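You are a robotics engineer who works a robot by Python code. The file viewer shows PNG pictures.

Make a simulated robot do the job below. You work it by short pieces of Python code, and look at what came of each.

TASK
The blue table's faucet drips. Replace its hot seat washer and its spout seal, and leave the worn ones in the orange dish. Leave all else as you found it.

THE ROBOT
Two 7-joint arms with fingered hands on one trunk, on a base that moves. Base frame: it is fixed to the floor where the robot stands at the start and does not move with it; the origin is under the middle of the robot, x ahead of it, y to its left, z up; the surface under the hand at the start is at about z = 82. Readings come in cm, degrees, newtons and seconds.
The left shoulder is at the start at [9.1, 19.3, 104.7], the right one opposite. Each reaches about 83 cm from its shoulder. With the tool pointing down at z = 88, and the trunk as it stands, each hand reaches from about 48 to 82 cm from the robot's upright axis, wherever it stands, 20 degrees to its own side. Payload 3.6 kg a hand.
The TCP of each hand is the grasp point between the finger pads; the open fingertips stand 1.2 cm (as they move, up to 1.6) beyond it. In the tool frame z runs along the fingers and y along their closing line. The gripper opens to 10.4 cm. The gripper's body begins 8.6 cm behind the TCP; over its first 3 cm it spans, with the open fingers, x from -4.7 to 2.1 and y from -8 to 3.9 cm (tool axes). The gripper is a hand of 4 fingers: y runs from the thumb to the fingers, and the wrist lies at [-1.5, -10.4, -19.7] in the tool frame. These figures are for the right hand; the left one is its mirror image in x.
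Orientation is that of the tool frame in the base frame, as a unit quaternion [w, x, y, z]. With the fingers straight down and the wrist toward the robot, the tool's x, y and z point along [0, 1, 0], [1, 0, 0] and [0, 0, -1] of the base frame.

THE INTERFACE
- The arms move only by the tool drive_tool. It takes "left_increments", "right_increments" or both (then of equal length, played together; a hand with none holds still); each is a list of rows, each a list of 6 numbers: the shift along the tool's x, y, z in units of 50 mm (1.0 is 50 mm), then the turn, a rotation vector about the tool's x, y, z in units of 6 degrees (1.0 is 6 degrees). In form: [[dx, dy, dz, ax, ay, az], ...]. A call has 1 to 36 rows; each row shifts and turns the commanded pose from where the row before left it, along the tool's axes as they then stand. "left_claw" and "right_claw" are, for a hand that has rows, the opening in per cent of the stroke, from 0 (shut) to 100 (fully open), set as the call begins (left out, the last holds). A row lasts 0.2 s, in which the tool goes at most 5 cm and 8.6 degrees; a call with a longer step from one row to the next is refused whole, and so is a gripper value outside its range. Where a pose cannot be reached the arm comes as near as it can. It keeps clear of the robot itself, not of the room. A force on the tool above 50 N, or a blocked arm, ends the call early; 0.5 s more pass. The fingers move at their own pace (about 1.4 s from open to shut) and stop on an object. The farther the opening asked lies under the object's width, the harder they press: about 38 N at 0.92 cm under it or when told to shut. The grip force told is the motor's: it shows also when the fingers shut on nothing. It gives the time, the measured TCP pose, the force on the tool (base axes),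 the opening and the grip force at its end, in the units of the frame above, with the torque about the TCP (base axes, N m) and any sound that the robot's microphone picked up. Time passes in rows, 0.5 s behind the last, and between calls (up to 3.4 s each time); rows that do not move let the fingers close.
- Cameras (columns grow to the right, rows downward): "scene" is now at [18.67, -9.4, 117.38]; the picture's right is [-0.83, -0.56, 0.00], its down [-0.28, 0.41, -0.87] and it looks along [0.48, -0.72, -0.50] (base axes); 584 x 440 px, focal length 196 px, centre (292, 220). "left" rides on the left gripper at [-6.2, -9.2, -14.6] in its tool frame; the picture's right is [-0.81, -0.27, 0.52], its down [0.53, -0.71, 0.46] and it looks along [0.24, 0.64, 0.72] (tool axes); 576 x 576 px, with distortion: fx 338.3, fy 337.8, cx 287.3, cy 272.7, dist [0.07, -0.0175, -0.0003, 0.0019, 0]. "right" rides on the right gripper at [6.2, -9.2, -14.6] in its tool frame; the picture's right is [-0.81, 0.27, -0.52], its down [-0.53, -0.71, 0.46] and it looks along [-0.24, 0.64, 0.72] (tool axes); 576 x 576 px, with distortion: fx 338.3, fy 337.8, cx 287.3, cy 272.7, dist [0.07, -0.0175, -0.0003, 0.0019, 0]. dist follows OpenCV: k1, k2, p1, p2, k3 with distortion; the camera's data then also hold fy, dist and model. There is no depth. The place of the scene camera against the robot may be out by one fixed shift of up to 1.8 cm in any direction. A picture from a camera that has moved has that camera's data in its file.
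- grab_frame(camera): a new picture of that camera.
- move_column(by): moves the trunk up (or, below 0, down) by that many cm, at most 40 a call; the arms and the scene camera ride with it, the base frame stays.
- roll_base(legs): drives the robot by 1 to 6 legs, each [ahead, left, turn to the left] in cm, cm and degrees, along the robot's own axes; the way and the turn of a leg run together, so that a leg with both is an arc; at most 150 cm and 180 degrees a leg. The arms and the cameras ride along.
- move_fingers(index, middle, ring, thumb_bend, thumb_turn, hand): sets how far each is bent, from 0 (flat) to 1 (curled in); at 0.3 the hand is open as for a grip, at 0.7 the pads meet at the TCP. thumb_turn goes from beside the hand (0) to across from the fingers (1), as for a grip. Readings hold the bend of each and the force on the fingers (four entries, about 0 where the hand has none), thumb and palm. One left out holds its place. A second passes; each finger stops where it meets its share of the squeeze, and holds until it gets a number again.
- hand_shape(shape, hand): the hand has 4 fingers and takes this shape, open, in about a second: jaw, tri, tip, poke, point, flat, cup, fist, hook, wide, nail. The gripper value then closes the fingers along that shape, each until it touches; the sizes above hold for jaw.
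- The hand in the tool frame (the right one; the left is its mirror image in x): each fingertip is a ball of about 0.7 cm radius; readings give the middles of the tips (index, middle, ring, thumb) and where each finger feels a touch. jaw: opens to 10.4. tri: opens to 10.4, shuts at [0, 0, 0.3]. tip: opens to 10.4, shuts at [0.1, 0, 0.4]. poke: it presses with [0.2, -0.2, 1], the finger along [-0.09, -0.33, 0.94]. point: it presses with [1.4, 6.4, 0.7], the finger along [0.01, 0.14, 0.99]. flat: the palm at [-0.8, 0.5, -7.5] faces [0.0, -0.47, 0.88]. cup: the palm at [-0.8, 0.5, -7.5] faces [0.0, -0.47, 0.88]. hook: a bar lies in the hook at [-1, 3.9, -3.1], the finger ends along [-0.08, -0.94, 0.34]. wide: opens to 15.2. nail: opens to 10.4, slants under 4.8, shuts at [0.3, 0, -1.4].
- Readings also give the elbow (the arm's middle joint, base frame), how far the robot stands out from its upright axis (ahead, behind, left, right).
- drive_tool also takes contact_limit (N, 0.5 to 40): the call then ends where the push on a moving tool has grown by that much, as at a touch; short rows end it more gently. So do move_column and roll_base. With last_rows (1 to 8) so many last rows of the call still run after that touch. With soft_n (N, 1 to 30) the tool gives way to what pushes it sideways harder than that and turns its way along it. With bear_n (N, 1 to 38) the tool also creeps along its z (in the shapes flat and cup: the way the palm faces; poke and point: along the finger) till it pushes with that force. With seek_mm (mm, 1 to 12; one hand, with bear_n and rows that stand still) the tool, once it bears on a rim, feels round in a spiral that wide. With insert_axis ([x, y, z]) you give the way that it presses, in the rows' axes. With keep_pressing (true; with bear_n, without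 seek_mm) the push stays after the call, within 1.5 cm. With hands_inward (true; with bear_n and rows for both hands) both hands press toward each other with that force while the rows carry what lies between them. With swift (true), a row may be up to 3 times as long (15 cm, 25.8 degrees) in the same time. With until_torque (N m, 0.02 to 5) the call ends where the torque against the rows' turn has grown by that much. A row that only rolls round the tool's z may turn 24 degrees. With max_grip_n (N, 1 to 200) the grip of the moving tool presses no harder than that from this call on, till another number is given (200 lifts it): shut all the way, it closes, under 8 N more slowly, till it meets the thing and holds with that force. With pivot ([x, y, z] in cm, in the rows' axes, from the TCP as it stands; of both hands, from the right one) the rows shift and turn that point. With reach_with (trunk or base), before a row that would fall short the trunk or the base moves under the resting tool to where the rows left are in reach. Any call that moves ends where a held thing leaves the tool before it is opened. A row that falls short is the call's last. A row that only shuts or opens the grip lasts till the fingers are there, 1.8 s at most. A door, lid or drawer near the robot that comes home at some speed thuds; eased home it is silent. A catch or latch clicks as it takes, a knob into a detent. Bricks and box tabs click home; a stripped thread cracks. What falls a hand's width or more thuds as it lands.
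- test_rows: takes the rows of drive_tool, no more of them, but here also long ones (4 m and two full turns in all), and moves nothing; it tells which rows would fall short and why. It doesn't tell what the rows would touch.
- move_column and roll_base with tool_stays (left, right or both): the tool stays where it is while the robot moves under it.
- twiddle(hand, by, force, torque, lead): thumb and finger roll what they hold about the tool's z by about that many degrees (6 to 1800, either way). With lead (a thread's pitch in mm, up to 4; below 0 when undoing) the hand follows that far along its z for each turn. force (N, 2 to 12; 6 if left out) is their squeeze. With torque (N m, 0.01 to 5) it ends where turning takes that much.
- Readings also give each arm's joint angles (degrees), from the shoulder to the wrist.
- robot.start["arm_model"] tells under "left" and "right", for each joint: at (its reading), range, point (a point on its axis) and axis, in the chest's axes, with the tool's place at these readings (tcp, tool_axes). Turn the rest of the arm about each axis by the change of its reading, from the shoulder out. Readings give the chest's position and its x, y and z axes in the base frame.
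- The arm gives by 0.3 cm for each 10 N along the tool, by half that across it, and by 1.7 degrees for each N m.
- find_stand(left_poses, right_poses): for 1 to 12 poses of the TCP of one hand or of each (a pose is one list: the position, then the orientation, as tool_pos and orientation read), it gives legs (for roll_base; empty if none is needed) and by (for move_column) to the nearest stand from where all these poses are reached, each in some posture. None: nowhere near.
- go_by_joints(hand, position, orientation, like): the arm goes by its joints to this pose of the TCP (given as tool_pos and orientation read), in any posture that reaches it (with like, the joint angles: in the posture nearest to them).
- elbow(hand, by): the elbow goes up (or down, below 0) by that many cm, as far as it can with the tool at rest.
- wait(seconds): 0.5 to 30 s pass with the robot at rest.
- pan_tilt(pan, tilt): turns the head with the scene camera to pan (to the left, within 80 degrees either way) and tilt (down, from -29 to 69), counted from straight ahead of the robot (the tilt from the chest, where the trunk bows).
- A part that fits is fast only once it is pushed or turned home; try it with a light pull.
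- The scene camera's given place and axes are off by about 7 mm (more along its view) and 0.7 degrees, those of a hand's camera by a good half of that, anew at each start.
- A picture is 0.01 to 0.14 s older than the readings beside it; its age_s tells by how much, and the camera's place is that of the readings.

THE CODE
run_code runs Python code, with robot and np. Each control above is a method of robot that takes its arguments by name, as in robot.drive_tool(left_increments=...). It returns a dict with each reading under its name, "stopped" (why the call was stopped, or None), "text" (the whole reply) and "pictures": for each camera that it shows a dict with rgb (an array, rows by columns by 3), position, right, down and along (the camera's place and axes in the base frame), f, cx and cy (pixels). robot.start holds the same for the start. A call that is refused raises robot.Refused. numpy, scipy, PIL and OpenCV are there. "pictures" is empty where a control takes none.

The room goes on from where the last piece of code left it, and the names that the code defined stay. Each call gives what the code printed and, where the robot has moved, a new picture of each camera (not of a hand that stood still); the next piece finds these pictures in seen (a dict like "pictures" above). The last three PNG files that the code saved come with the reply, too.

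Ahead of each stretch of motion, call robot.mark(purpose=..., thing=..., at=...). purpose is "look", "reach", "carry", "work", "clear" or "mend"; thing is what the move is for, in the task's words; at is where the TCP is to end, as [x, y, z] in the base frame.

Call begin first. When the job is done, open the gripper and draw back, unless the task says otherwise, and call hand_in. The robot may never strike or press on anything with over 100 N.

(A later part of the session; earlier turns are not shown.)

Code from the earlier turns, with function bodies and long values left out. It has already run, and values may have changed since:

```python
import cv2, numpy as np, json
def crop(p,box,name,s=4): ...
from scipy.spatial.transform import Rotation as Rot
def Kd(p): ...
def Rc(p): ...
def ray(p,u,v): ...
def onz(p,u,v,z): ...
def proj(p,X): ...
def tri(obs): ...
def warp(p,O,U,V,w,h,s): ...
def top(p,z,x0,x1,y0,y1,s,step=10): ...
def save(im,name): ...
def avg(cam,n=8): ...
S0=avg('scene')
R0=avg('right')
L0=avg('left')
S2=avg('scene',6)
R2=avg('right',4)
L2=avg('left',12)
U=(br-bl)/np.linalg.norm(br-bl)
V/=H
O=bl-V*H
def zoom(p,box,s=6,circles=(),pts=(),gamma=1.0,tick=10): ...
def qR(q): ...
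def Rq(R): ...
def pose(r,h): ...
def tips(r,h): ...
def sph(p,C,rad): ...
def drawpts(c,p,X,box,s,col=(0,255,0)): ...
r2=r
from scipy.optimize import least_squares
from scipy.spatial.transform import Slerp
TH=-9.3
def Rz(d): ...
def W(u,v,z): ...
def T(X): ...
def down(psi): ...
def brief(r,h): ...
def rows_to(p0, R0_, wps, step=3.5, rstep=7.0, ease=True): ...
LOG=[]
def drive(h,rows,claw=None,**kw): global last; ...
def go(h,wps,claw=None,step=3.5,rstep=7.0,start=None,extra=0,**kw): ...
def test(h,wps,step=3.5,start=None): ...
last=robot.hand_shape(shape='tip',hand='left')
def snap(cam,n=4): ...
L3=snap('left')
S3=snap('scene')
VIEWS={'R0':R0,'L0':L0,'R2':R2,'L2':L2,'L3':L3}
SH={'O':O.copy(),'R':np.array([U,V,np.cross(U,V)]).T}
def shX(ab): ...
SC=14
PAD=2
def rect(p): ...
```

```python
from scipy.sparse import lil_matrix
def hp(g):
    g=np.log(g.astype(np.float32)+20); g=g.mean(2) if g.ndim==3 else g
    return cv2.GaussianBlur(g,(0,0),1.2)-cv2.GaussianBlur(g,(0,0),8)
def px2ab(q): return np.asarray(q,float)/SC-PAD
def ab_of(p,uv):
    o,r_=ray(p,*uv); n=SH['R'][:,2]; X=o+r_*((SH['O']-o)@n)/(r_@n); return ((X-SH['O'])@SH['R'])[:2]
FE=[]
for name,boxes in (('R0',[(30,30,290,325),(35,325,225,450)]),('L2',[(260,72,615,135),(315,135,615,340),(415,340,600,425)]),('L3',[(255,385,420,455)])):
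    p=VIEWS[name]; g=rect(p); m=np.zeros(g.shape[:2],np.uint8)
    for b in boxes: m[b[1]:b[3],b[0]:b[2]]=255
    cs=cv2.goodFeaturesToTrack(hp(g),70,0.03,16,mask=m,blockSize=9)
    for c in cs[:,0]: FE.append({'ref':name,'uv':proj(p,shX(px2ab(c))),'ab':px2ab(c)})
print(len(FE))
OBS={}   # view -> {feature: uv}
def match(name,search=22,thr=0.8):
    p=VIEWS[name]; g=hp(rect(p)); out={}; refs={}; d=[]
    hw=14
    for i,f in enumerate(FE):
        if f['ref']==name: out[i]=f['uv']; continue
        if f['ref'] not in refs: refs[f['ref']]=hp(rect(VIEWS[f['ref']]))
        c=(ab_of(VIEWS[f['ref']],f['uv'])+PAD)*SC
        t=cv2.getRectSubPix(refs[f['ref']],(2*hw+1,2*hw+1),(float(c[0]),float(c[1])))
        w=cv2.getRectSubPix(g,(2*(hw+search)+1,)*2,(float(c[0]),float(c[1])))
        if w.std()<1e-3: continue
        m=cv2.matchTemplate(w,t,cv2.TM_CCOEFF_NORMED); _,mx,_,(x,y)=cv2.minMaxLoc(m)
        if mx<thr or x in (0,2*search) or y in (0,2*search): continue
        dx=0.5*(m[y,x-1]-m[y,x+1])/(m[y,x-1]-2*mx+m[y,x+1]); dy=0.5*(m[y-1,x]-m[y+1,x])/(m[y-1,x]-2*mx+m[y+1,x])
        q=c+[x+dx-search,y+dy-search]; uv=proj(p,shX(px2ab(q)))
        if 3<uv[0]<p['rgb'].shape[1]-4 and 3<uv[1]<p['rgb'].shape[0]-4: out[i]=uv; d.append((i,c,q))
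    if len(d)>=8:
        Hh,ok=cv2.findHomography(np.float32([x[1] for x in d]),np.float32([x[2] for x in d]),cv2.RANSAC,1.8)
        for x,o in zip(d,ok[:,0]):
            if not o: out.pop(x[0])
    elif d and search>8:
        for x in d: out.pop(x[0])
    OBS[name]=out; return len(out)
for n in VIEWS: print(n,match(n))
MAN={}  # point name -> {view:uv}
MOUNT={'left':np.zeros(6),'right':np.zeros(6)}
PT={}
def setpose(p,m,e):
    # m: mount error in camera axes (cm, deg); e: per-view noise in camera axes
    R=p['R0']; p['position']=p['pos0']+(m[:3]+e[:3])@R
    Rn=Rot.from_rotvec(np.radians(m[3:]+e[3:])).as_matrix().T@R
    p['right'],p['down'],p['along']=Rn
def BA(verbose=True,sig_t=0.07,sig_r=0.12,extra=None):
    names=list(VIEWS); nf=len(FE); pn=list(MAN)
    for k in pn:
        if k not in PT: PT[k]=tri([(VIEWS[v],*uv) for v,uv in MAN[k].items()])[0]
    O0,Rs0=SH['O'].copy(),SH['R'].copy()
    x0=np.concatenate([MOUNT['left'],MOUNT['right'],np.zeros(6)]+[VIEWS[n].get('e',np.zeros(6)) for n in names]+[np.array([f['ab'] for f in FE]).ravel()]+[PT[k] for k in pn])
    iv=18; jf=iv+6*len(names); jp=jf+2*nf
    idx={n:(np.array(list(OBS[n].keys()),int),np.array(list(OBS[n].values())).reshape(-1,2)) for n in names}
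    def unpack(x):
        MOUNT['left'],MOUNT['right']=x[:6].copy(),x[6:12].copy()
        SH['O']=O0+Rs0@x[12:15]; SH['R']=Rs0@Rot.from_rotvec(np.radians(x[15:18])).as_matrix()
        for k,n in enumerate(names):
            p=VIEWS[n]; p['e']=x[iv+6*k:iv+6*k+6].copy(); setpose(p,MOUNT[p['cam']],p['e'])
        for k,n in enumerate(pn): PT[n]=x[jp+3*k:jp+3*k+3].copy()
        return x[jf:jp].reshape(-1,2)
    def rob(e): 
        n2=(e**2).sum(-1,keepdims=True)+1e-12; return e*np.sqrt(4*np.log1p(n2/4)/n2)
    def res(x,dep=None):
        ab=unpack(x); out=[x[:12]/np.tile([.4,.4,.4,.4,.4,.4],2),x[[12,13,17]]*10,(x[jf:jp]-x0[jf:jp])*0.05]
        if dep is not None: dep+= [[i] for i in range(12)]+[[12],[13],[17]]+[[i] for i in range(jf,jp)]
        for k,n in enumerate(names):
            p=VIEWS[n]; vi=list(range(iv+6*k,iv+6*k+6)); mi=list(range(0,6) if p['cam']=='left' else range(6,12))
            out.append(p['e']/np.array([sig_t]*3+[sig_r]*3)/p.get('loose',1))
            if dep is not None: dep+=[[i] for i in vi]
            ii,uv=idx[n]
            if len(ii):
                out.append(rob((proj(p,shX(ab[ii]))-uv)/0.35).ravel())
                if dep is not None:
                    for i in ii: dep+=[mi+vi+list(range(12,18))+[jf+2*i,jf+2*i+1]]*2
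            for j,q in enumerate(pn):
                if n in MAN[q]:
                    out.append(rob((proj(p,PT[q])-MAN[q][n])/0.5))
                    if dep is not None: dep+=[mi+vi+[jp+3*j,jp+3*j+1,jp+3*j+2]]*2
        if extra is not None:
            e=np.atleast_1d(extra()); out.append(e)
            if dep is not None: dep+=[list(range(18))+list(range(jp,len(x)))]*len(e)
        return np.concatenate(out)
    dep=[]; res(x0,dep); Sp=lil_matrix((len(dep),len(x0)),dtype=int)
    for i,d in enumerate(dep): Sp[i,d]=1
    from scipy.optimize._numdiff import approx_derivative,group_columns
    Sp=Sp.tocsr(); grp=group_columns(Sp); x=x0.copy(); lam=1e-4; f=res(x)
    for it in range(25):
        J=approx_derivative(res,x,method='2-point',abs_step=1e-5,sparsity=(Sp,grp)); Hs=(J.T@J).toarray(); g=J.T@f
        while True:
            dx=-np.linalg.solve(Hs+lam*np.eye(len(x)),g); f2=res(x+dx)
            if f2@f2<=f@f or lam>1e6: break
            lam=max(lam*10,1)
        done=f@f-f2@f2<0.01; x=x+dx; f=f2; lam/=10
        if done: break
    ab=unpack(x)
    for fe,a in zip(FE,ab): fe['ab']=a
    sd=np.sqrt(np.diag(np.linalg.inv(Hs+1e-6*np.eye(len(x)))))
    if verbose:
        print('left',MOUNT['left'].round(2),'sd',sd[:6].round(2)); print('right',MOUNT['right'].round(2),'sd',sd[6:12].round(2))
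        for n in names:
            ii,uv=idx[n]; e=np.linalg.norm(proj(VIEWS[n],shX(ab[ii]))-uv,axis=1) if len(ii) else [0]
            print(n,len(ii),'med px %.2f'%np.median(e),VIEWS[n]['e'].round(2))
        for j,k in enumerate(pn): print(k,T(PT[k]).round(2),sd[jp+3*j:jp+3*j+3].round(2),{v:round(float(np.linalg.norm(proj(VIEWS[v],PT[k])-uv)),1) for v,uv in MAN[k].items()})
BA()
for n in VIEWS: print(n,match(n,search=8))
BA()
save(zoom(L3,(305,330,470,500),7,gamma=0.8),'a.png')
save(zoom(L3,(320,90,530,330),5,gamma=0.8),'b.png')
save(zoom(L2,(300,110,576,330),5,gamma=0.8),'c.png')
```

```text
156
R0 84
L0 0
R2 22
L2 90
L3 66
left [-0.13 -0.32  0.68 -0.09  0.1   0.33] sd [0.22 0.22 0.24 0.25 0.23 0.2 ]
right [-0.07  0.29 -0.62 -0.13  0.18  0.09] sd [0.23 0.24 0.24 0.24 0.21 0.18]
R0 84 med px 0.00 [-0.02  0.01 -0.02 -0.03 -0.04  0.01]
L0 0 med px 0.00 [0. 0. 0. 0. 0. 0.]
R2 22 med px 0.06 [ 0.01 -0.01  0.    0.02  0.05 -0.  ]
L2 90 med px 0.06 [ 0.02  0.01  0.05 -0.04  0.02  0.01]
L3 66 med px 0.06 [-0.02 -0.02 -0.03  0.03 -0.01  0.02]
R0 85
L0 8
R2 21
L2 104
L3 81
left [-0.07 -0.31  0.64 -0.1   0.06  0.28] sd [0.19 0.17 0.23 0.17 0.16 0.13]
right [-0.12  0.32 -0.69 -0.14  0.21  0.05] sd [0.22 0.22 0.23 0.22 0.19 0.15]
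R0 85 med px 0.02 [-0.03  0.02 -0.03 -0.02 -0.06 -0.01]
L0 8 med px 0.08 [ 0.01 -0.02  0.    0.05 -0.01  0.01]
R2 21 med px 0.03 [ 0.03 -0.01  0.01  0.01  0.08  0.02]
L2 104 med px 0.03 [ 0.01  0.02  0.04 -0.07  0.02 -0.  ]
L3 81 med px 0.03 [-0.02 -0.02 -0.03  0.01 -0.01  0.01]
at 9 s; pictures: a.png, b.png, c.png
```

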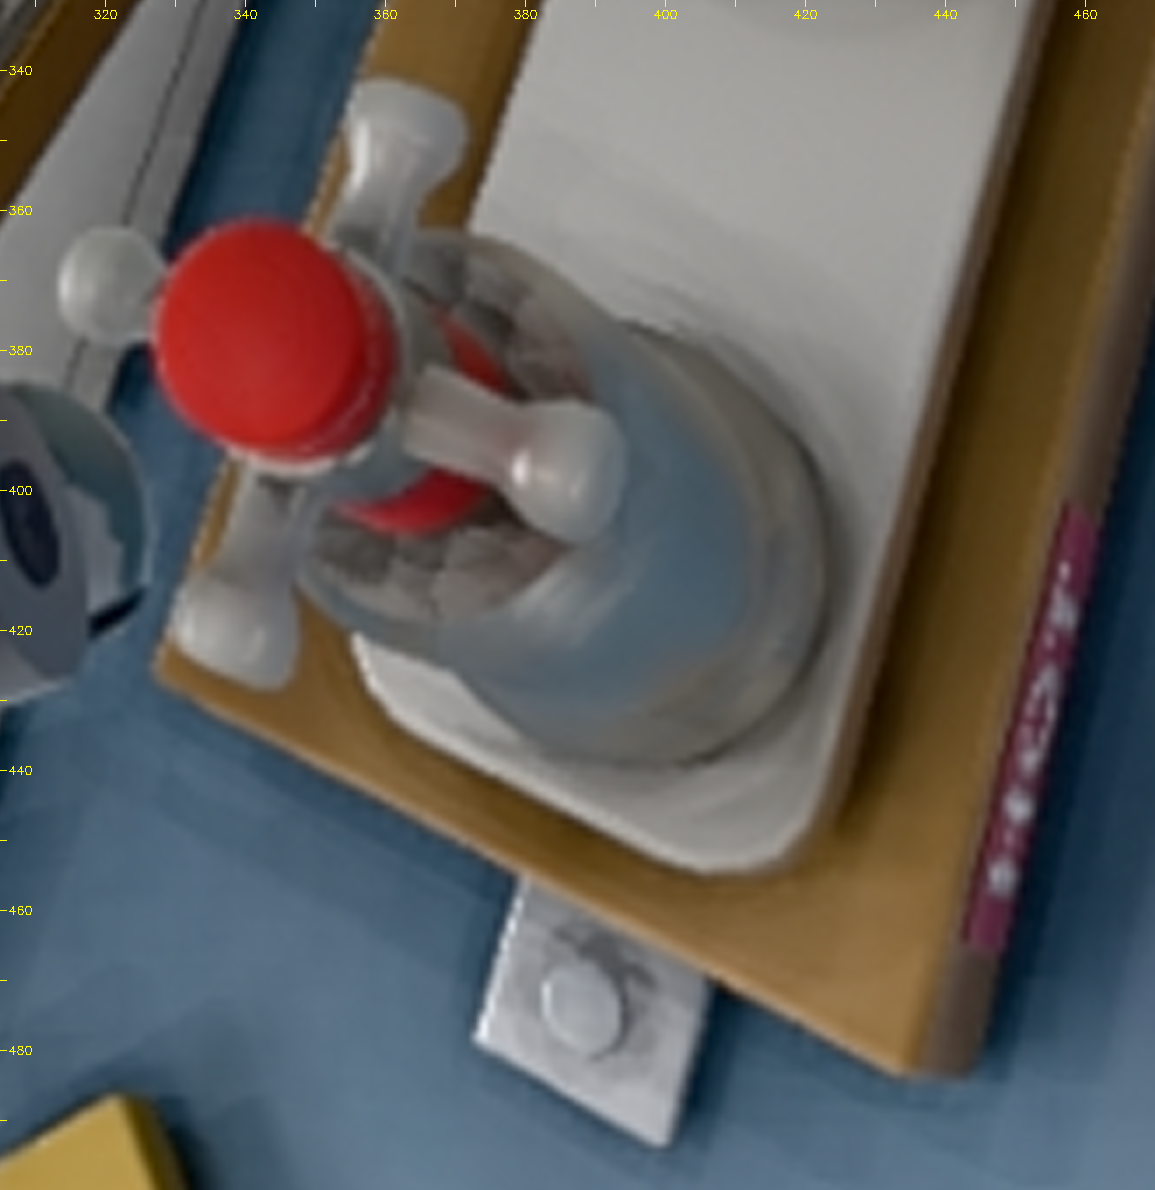

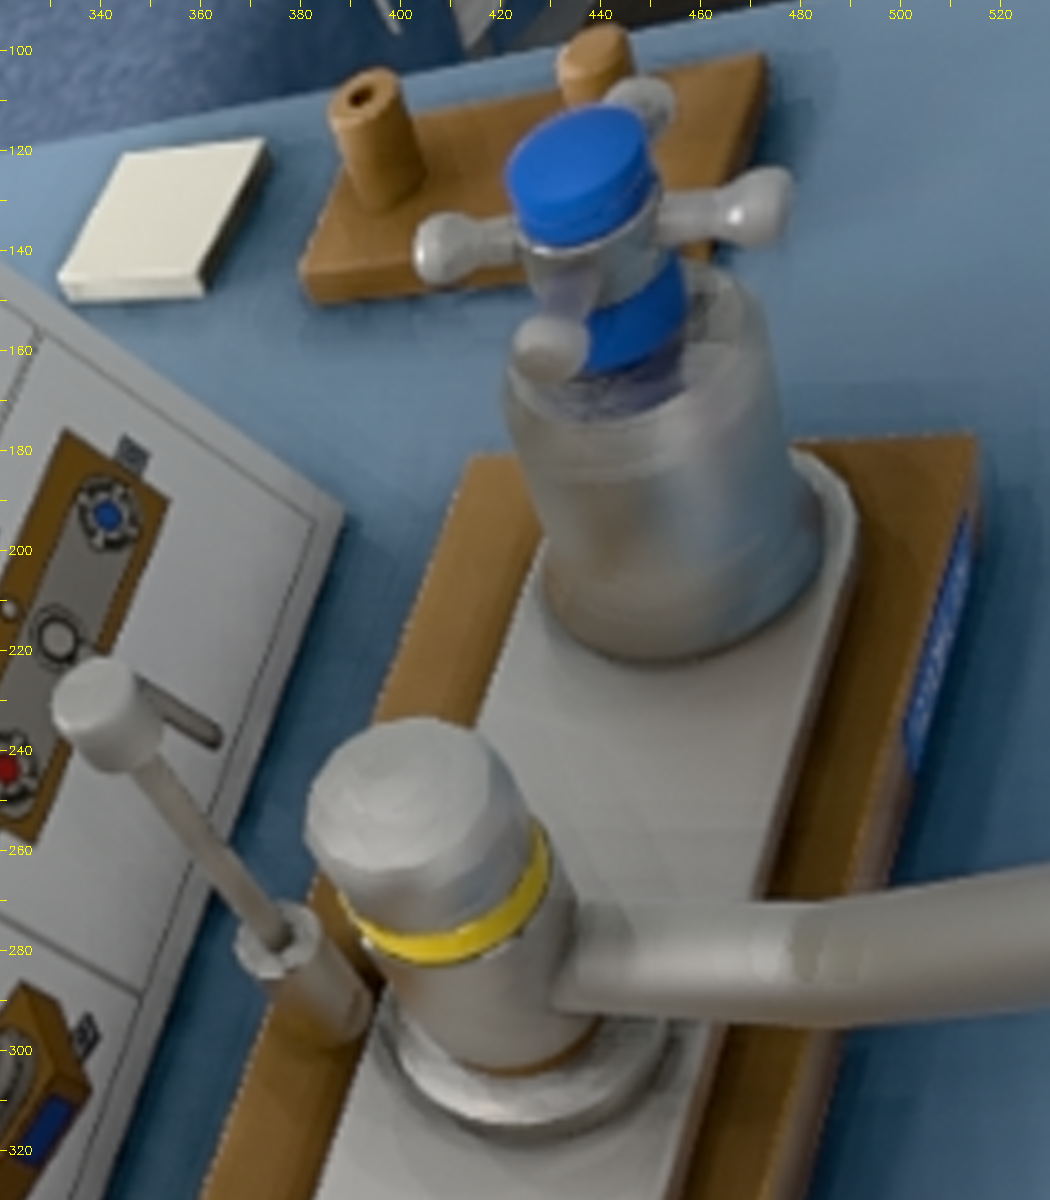

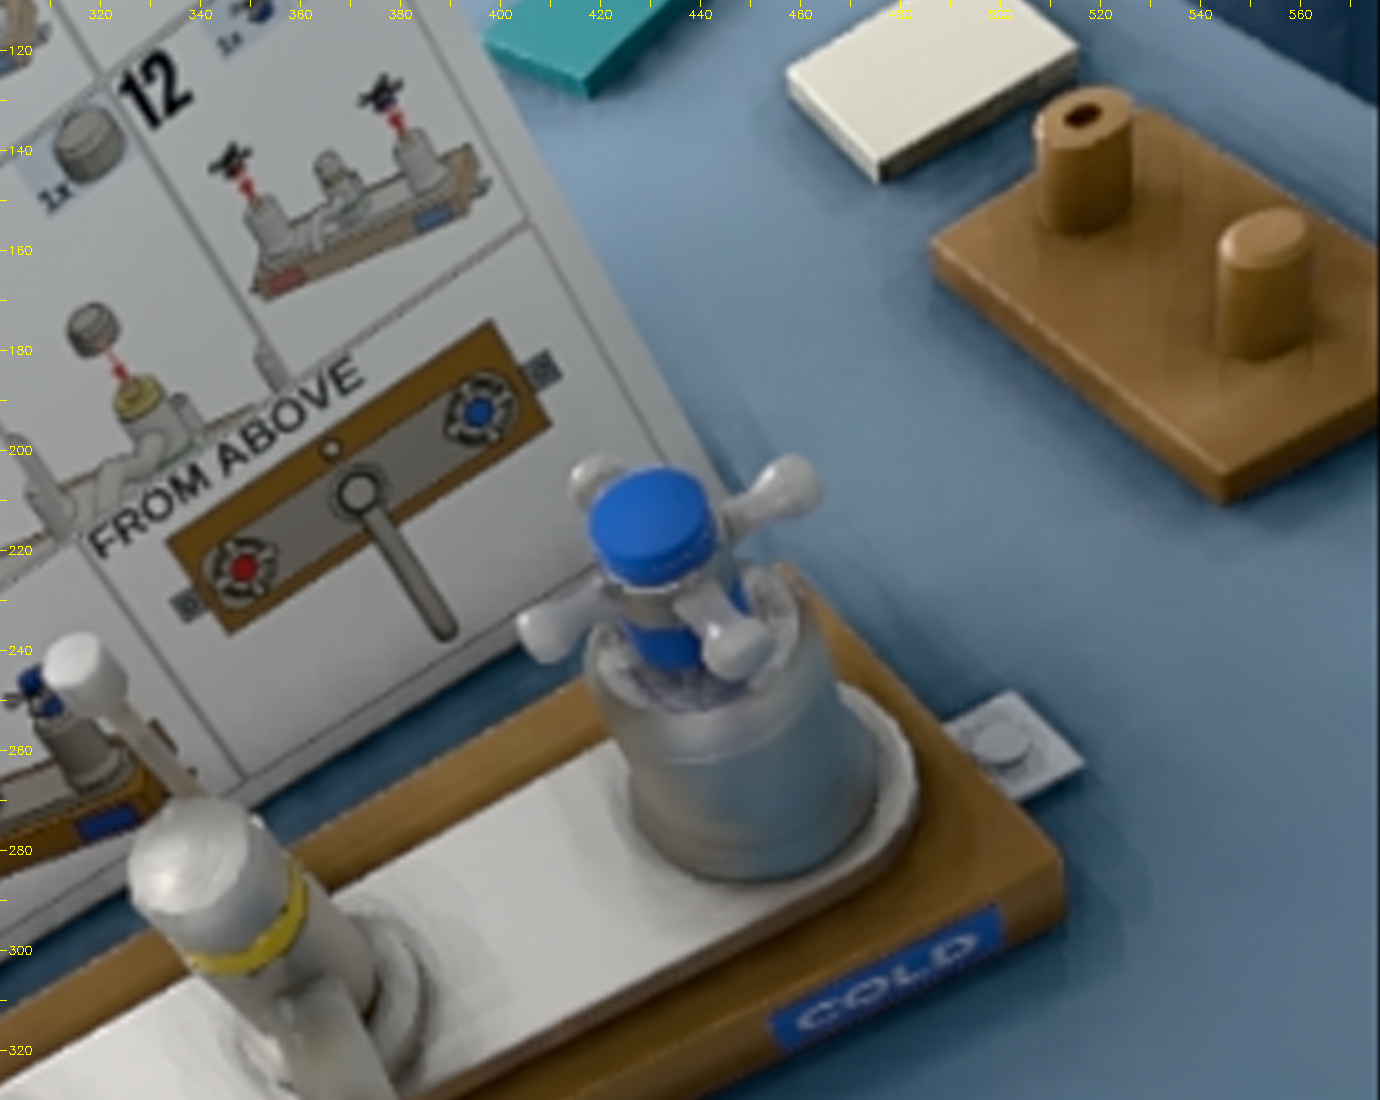

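```python
MAN.update({
'red':{'L3':(342.3,377.6),'R0':(280.8,274.4)},
'blue':{'L3':(435.4,122.0),'R0':(424.6,400.6),'L2':(429.6,212.6),'R2':(39,55.3)},
'wBL':{'L3':(327.1,426.0),'R0':(232.9,269.8)},
'wFL':{'L3':(435,483.7),'R0':(182.9,327.6)},
'wBR':{'L3':(413.6,181.8),'L2':(457.4,222.6),'R2':(104.7,150.5)},
'wFR':{'L3':(515.2,177),'L2':(512.4,280.6),'R2':(48.3,190.8)},
'tabLB':{'L3':(372.7,478.6),'R0':(193.9,288.4)},
'tabLF':{'L3':(400.3,493.9),'R0':(182.6,301.1)},
'tabRB':{'L2':(502.4,248),'R2':(97.5,193.7)},
'tabRF':{'L2':(517,262.4),'R2':(85.3,204.7)},
'hole':{'L3':(392.2,109.4),'L2':(516.4,132.8),'R0':(448.4,407.9)},
'peg':{'L3':(438.4,100),'L2':(552.6,157.2),'R0':(445.4,442.4)},
'knob':{'L3':(339,229.4),'L2':(314.6,242.6)},
'scap':{'L3':(399.6,250.6),'L2':(338,283)},
})
BA()
def tipview(p,h,boxes,s=7):
    ims=[]
    for b in boxes:
        c=zoom(p,b,s,gamma=0.7)
        for t in tips(p['read'],h): drawpts(c,p,sph(p,t,0.7),b,s)
        ims.append(c)
    return np.hstack(ims)
save(tipview(R2,'right',[(280,200,380,300),(220,380,320,480)]),'a.png')
save(tipview(L2,'left',[(190,200,290,300),(270,410,370,510)]),'b.png')
save(tipview(L3,'left',[(210,230,310,330),(250,350,350,450)]),'c.png')
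```

```text
left [-0.09 -0.31  0.68 -0.14  0.08  0.23] sd [0.18 0.17 0.23 0.15 0.15 0.13]
right [-0.1   0.31 -0.68 -0.14  0.18 -0.01] sd [0.2  0.19 0.23 0.18 0.18 0.14]
R0 85 med px 0.02 [-0.03  0.   -0.02 -0.04 -0.08 -0.04]
L0 8 med px 0.07 [ 0.02 -0.01  0.    0.04  0.02  0.03]
R2 21 med px 0.03 [0.03 0.01 0.   0.03 0.1  0.04]
L2 104 med px 0.03 [ 0.    0.02  0.05 -0.04  0.01  0.02]
L3 81 med px 0.04 [-0.03 -0.02 -0.03 -0.01 -0.02 -0.02]
red [ 59.44 -36.    96.93] [0.18 0.13 0.35] {'L3': 0.1, 'R0': 0.1}
blue [ 59.38 -56.36  96.42] [0.15 0.13 0.29] {'L3': 0.5, 'R0': 0.8, 'L2': 0.5, 'R2': 0.3}
wBL [ 65.18 -32.38  85.09] [0.25 0.14 0.45] {'L3': 0.2, 'R0': 0.3}
wFL [ 56.53 -31.91  81.21] [0.19 0.14 0.52] {'L3': 0.2, 'R0': 2.8}
wBR [ 64.79 -60.27  84.89] [0.17 0.14 0.31] {'L3': 0.6, 'L2': 0.7, 'R2': 0.2}
wFR [ 55.37 -60.13  84.99] [0.16 0.14 0.31] {'L3': 0.3, 'L2': 0.3, 'R2': 0.1}
tabLB [ 60.98 -30.06  82.37] [0.2  0.14 0.42] {'L3': 0.1, 'R0': 0.2}
tabLF [ 58.57 -30.08  82.38] [0.19 0.14 0.4 ] {'L3': 0.1, 'R0': 0.2}
tabRB [ 60.45 -62.46  82.22] [0.18 0.14 0.33] {'L2': 0.1, 'R2': 0.1}
tabRF [ 58.18 -62.46  82.12] [0.18 0.14 0.33] {'L2': 0.2, 'R2': 0.2}
hole [ 70.3  -70.99  86.26] [0.2  0.19 0.34] {'L3': 0.1, 'L2': 0.2, 'R0': 0.3}
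peg [ 64.61 -70.74  86.47] [0.18 0.18 0.33] {'L3': 0.2, 'L2': 0.2, 'R0': 0.3}
knob [ 63.6  -46.25  96.88] [0.15 0.13 0.31] {'L3': 0.0, 'L2': 0.1}
scap [ 59.56 -46.14  94.47] [0.15 0.13 0.31] {'L3': 0.4, 'L2': 0.8}
at 9 s; pictures: a.png, b.png, c.png
```

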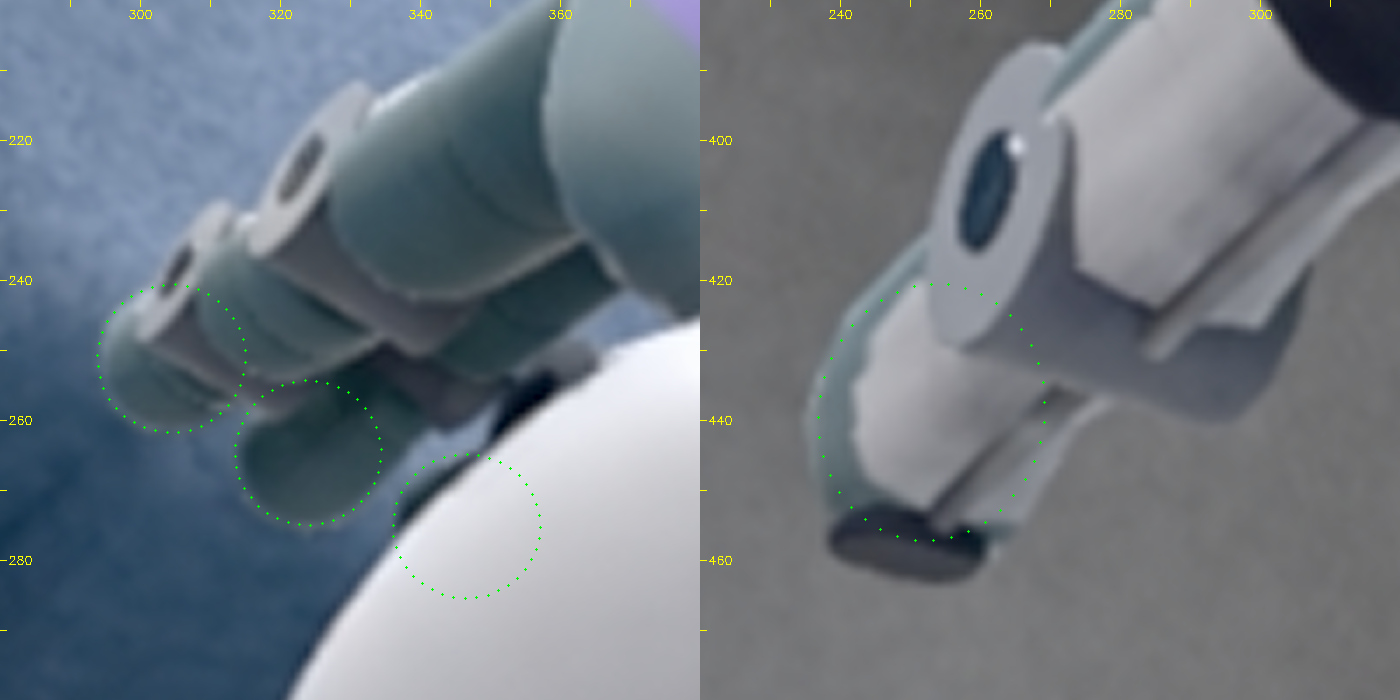

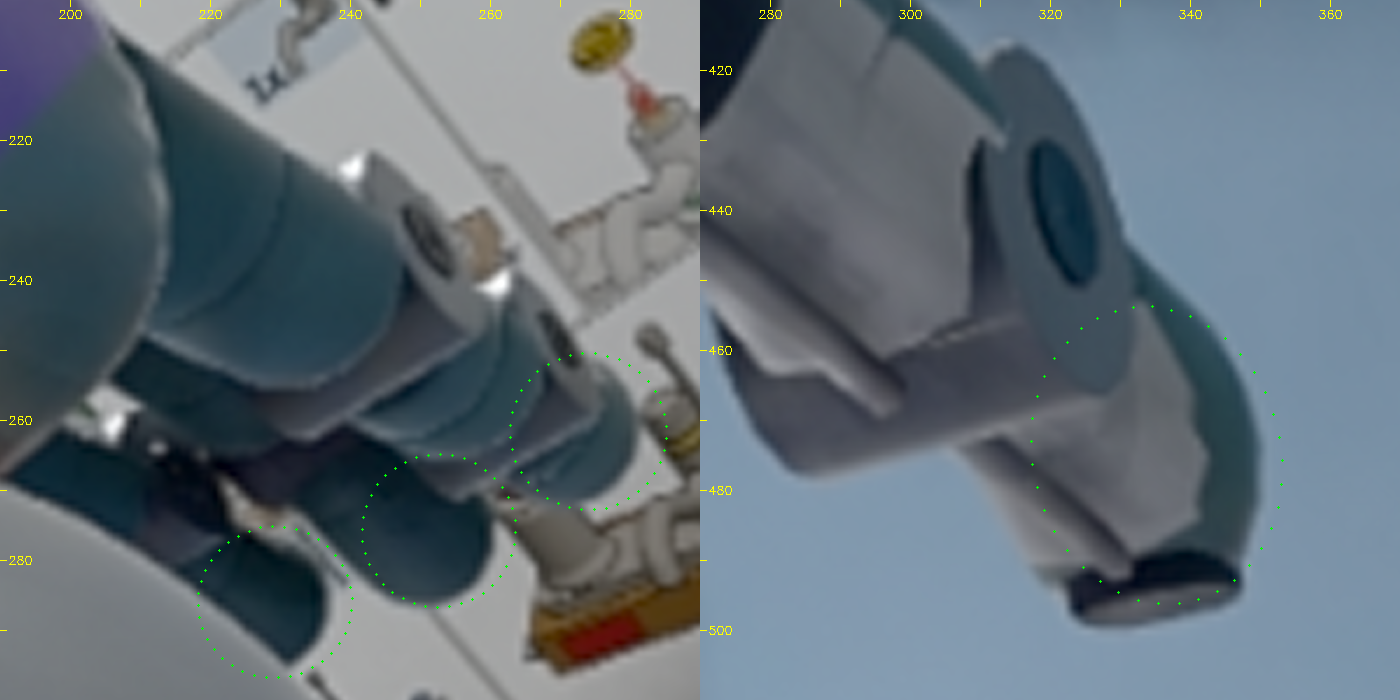

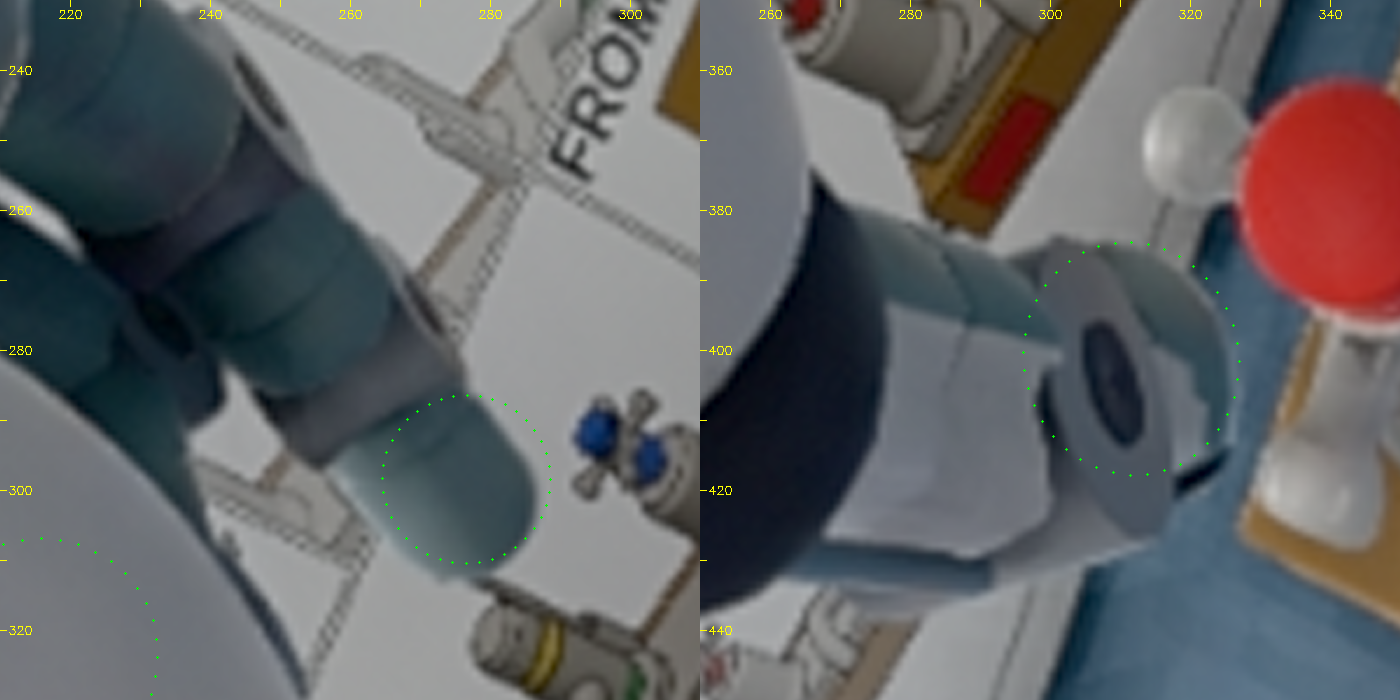

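```python
MAN.pop('wFL'); PT.pop('wFL')
def nominal(h):
    ps=[p for p in VIEWS.values() if p['cam']==h]
    t=np.mean([(p['pos0']-pose(p['read'],h)[0])@pose(p['read'],h)[1] for p in ps],0)
    R=Rot.from_matrix([p['R0']@pose(p['read'],h)[1] for p in ps]).mean().as_matrix()
    return t,R
for h in('left','right'): print(nominal(h))
Mx=np.diag([-1.,1,1])
Rn=Rot.from_matrix([nominal('right')[1],Mx@nominal('left')[1]@Mx]).mean().as_matrix()
NOM={'right':(np.array([6.2,-9.2,-14.6]),Rn),'left':(np.array([-6.2,-9.2,-14.6]),Mx@Rn@Mx)}
def toolcam(h):
    c={k:L3[k] for k in('f','fy','cx','cy','dist')}; c['pos0'],c['R0']=NOM[h]; setpose(c,MOUNT[h],np.zeros(6)); return c
TIPOBS=[('right',[0.6,5.88,0.3],(304.7,251.3)),('right',[-1.11,5.92,0.36],(324.3,265)),('right',[-0.03,-5.9,0.19],(251,440)),
('left',[-0.6,5.88,0.3],(270.7,261.3)),('left',[1.11,5.92,0.36],(250.3,276)),('left',[2.76,5.96,0.0],(226.8,285)),('left',[0.03,-5.9,0.19],(332.3,476)),
('left',[0.02,3.13,0.42],(275,300.5)),('left',[0,-3.13,0.29],(310,401))]
ZC=[]
def extra():
    e=[(PT['red'][2]-PT['blue'][2])/0.03,(PT['wBL'][2]-PT['wBR'][2])/0.05,(PT['wFR'][2]-PT['wBR'][2])/0.05,(PT['tabLB'][2]+PT['tabLF'][2]-PT['tabRB'][2]-PT['tabRF'][2])/0.08]
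    cs={h:toolcam(h) for h in('left','right')}
    for h,X,uv in TIPOBS: e+=list((proj(cs[h],np.array(X))-uv)/2.0)
    for fn in ZC: e+=list(np.atleast_1d(fn()))
    return np.array(e)
BA(extra=extra); print(extra().round(1))
H0=(PT['red']+0).copy(); C0=(PT['red']+PT['blue'])/2
def cz(A,z,r,col=(0,255,0)): return ([A[0],A[1],z],r,col)
zt=PT['red'][2]
cs=[cz(H0,zt,0.85),cz(H0,zt-0.9,0.85),cz(H0,zt-1.0,0.95),cz(H0,zt-3.3,0.95),cz(H0,zt-4.3,1.55),cz(H0,85.7,2.15),cz(H0,zt-1.7,2.6,(255,255,0))]
save(zoom(L3,(305,330,470,460),8,circles=cs,gamma=0.8),'a.png')
save(zoom(R0,(200,250,320,350),9,circles=cs,gamma=0.8),'b.png')
B0=PT['blue']; cs=[([B0[0],B0[1],c[0][2]],)+c[1:] for c in cs]
save(zoom(R2,(0,30,110,180),8,circles=cs,gamma=0.8),'c.png')
```

```text
(array([ -6.20042158,  -9.25845366, -14.61221523]), array([[-0.81042084, -0.27500293,  0.51729242],
       [ 0.53293265, -0.71277508,  0.45599834],
       [ 0.24331227,  0.64523258,  0.72420581]]))
(array([  6.15880528,  -9.20086424, -14.47474299]), array([[-0.81132144,  0.27483177, -0.51596998],
       [-0.53176123, -0.71362258,  0.45604035],
       [-0.24287345,  0.64436815,  0.72512218]]))
left [-0.04 -0.25  0.78 -0.1   0.11  0.22] sd [0.06 0.07 0.1  0.14 0.14 0.11]
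right [-0.21  0.39 -0.58 -0.12  0.26 -0.01] sd [0.08 0.09 0.11 0.17 0.16 0.12]
R0 85 med px 0.02 [-0.04  0.01 -0.02 -0.04 -0.06 -0.05]
L0 8 med px 0.07 [ 0.02 -0.01  0.01  0.02  0.02  0.02]
R2 21 med px 0.03 [ 0.03 -0.   -0.    0.04  0.1   0.06]
L2 104 med px 0.03 [ 0.01  0.02  0.05 -0.04  0.02  0.01]
L3 81 med px 0.04 [-0.03 -0.02 -0.03  0.01 -0.03 -0.02]
red [ 59.71 -36.06  96.32] [0.1  0.07 0.13] {'L3': 0.3, 'R0': 1.2}
blue [ 59.38 -56.38  96.31] [0.1  0.07 0.12] {'L3': 0.4, 'R0': 0.9, 'L2': 0.5, 'R2': 0.2}
wBL [ 65.26 -32.4   84.84] [0.13 0.08 0.16] {'L3': 0.2, 'R0': 0.3}
wBR [ 64.77 -60.29  84.84] [0.14 0.09 0.15] {'L3': 0.7, 'L2': 0.7, 'R2': 0.1}
wFR [ 55.38 -60.15  84.86] [0.11 0.09 0.15] {'L3': 0.3, 'L2': 0.3, 'R2': 0.2}
tabLB [ 61.06 -30.07  82.08] [0.15 0.09 0.26] {'L3': 0.2, 'R0': 0.3}
tabLF [ 58.63 -30.1   82.12] [0.14 0.08 0.25] {'L3': 0.2, 'R0': 0.3}
tabRB [ 60.45 -62.49  82.15] [0.14 0.1  0.19] {'L2': 0.2, 'R2': 0.1}
tabRF [ 58.18 -62.49  82.04] [0.13 0.1  0.18] {'L2': 0.2, 'R2': 0.2}
hole [ 70.29 -71.02  86.17] [0.16 0.16 0.2 ] {'L3': 0.1, 'L2': 0.2, 'R0': 0.3}
peg [ 64.61 -70.77  86.38] [0.14 0.14 0.19] {'L3': 0.2, 'L2': 0.2, 'R0': 0.3}
knob [ 63.62 -46.27  96.76] [0.11 0.08 0.14] {'L3': 0.0, 'L2': 0.0}
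scap [ 59.57 -46.16  94.35] [0.11 0.08 0.15] {'L3': 0.4, 'L2': 0.8}
[ 0.2  0.   0.4  0.1 -0.4  0.1 -0.3  0.1  0.5 -0.   0.3 -0.4 -0.  -0.5
 -0.1  0.4 -0.5 -1.   0.4 -0.2  0.1  1.9]
at 9 s; pictures: a.png, b.png, c.png
```

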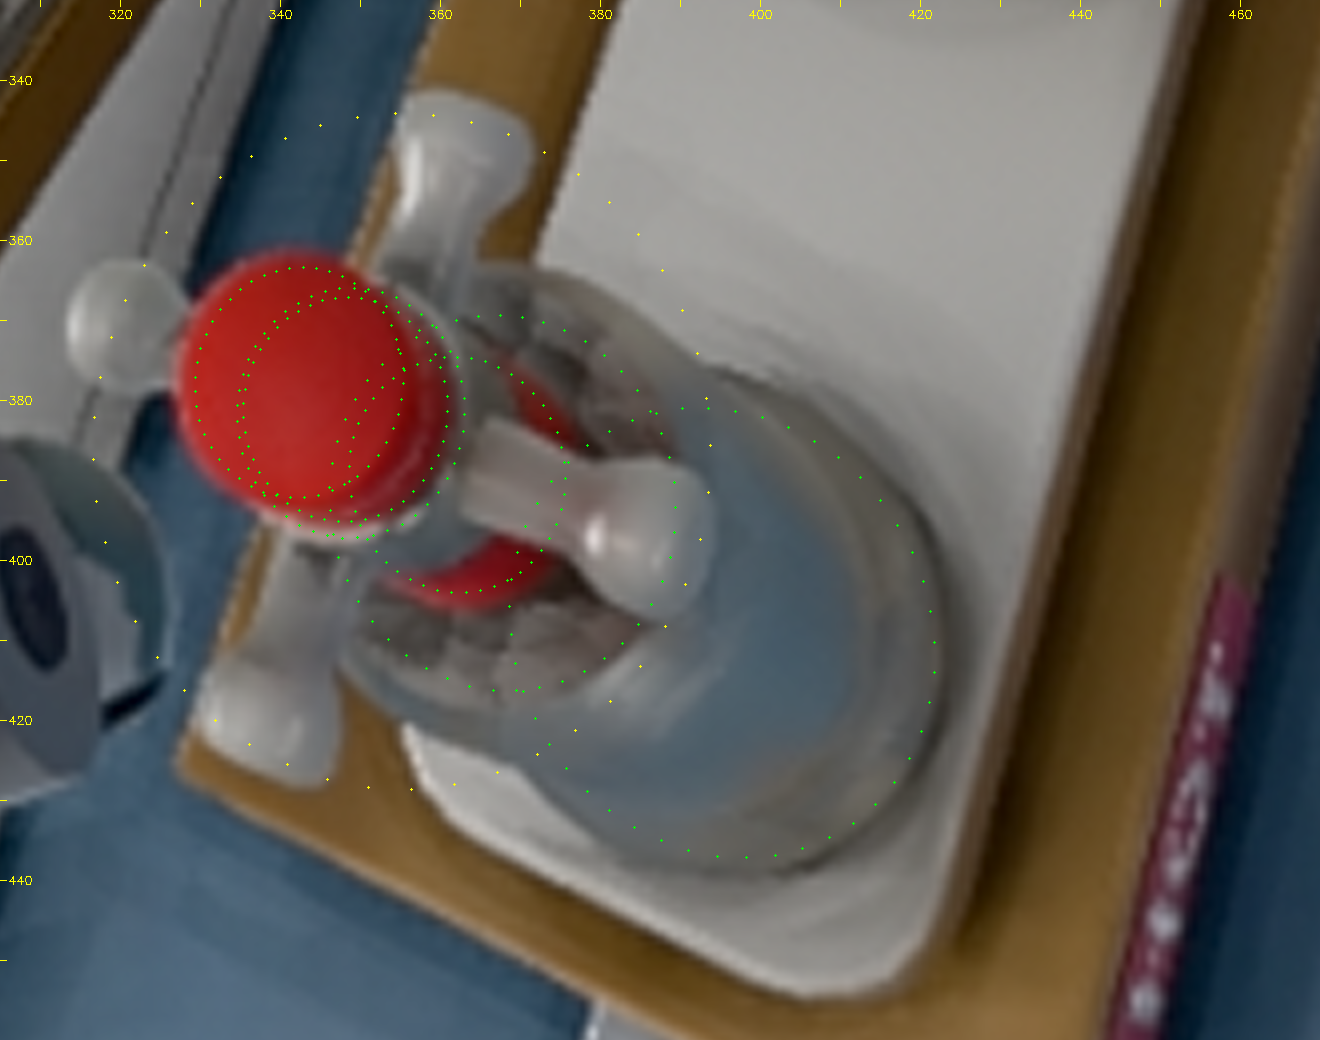

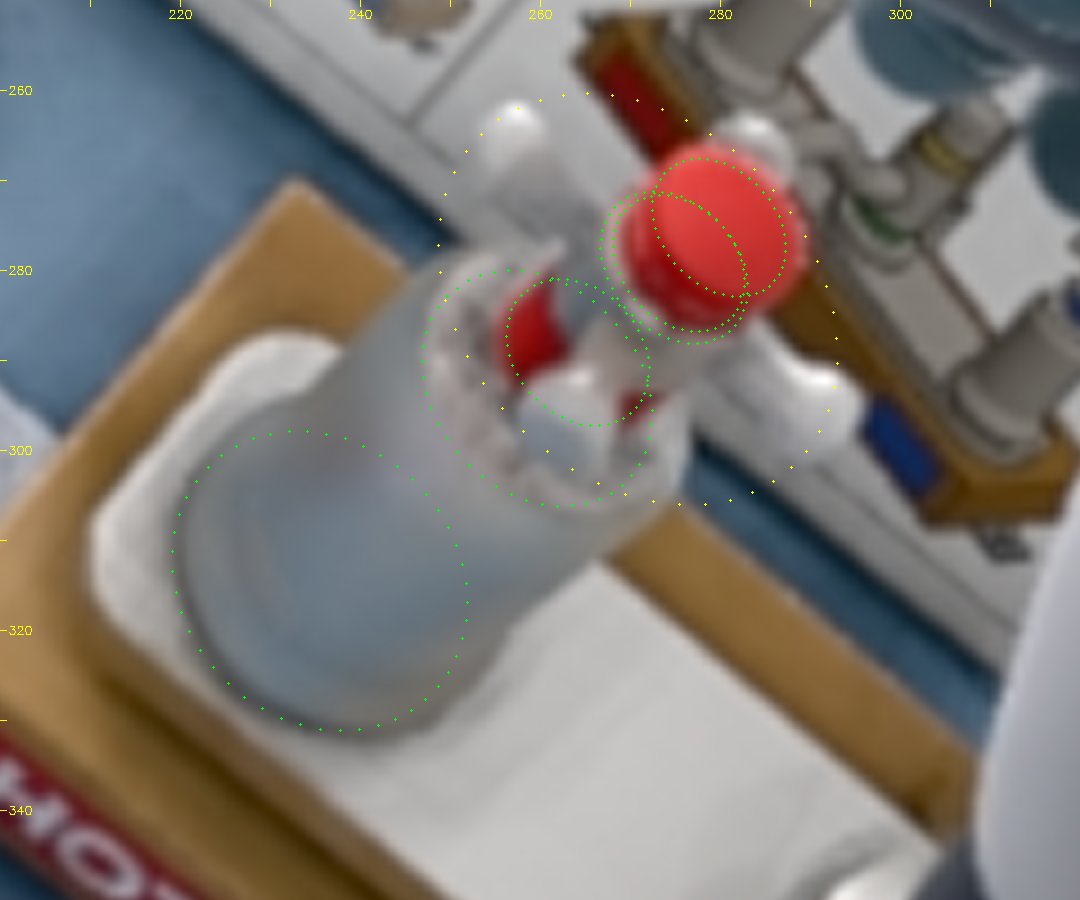

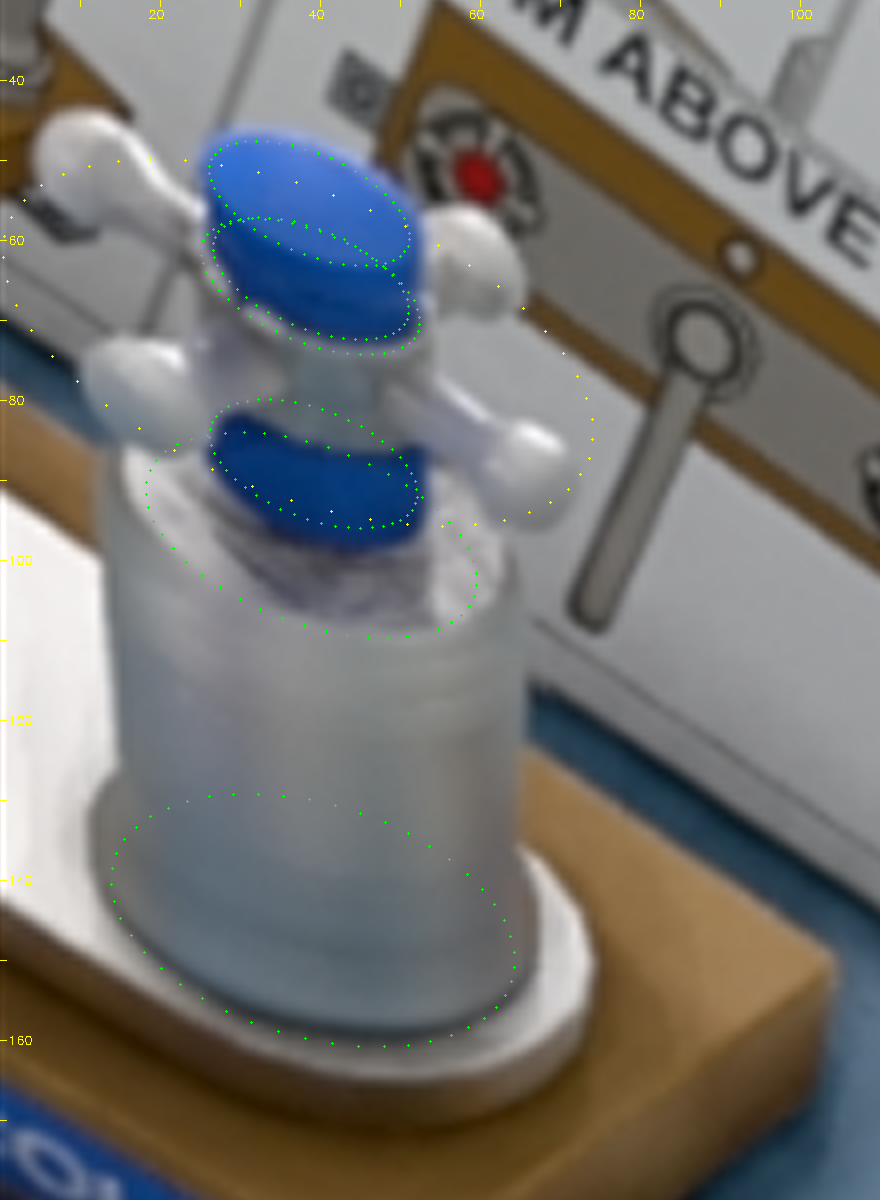

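```python
def locate(p,name=None,search=14):
    p['pos0']=np.array(p['position'],float); uu,_,vv=np.linalg.svd(Rc(p)); p['R0']=uu@vv
    name=name or p['cam'][0].upper()+'v%d'%len(VIEWS); VIEWS[name]=p; p['name']=name
    p['e']=np.zeros(6); setpose(p,MOUNT[p['cam']],p['e']); med=0
    for s_ in (search,6):
        n=match(name,search=s_)
        if n<6: OBS[name]={}; break
        ii=list(OBS[name]); X=shX(np.array([FE[i]['ab'] for i in ii])); uv=np.array([OBS[name][i] for i in ii])
        def f(e):
            setpose(p,MOUNT[p['cam']],e); return np.concatenate([((proj(p,X)-uv)/0.25).ravel(),e/np.array([.08]*3+[.12]*3)])
        sol=least_squares(f,p['e'],loss='soft_l1',f_scale=2); p['e']=sol.x; f(sol.x); med=np.median(np.linalg.norm(proj(p,X)-uv,axis=1))
    pp,R=vpose(p); y=Rz(-TH)@R[:,1]
    print(name,'n',n,'med %.2f'%med,'e',p['e'].round(2),'vis T',T(pp).round(2),'yaw %.1f'%np.degrees(np.arctan2(y[1],y[0])),'tilt',np.degrees(Rz(-TH)@R[:,2])[:2].round(1))
    return p
def vpose(p):
    c=toolcam(p['cam']); R=Rc(p).T@Rc(c); return p['position']-R@c['position'],R
def look(h,n=3): return locate(snap(h,n))
print(T(vpose(L3)[0]))
HOT=np.array([59.68,-36.06]); YL=-46
def at(uv,z,yaw): return (W(uv[0],uv[1],z),down(yaw))
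robot.mark(purpose="reach",thing="hot handle",at=list(W(*HOT,94.9)))
go('left',[at(HOT,99,YL),at(HOT,94.9,YL)],claw=36,step=1.5,start=vpose(L3),contact_limit=4)
print(last['left_fingertips'])
L4=look('left')
def hotmodel(dz=0):
    A=W(*HOT,0); return [cz(A,96.3+dz,0.95),cz(A,95.5+dz,1.05),cz(A,92.8+dz,1.05),cz(A,92.1,1.6),cz(A,86,2.3)]
save(zoom(L4,(220,260,420,440),6,circles=hotmodel(),gamma=0.8),'a.png')
```

```text
[ 60.3905265  -36.25270891 101.89444458]
left t 12.3 T [ 59.75 -35.91  94.74] yaw -45.9 tilt [0.1 0.1] F(tool) [-0.  -0.1 -0.3] tq [-0.   -0.01 -0.04] gap 3.62 grip 0.0 ff [0.0, 0.0, 0.1, 0.1, 0.0, 0.0] stopped None
[[0.0, 2.56, 0.37], [0.87, -0.34, -4.68], [2.4, -0.68, -5.46], [0.14, -2.7, 0.35]]
Lv5 n 68 med 0.10 e [-0.03 -0.09  0.01  0.08 -0.22  0.01] vis T [ 59.64 -35.93  94.7 ] yaw -45.9 tilt [0.2 0. ]
at 12 s; pictures: scene, left, a.png
```

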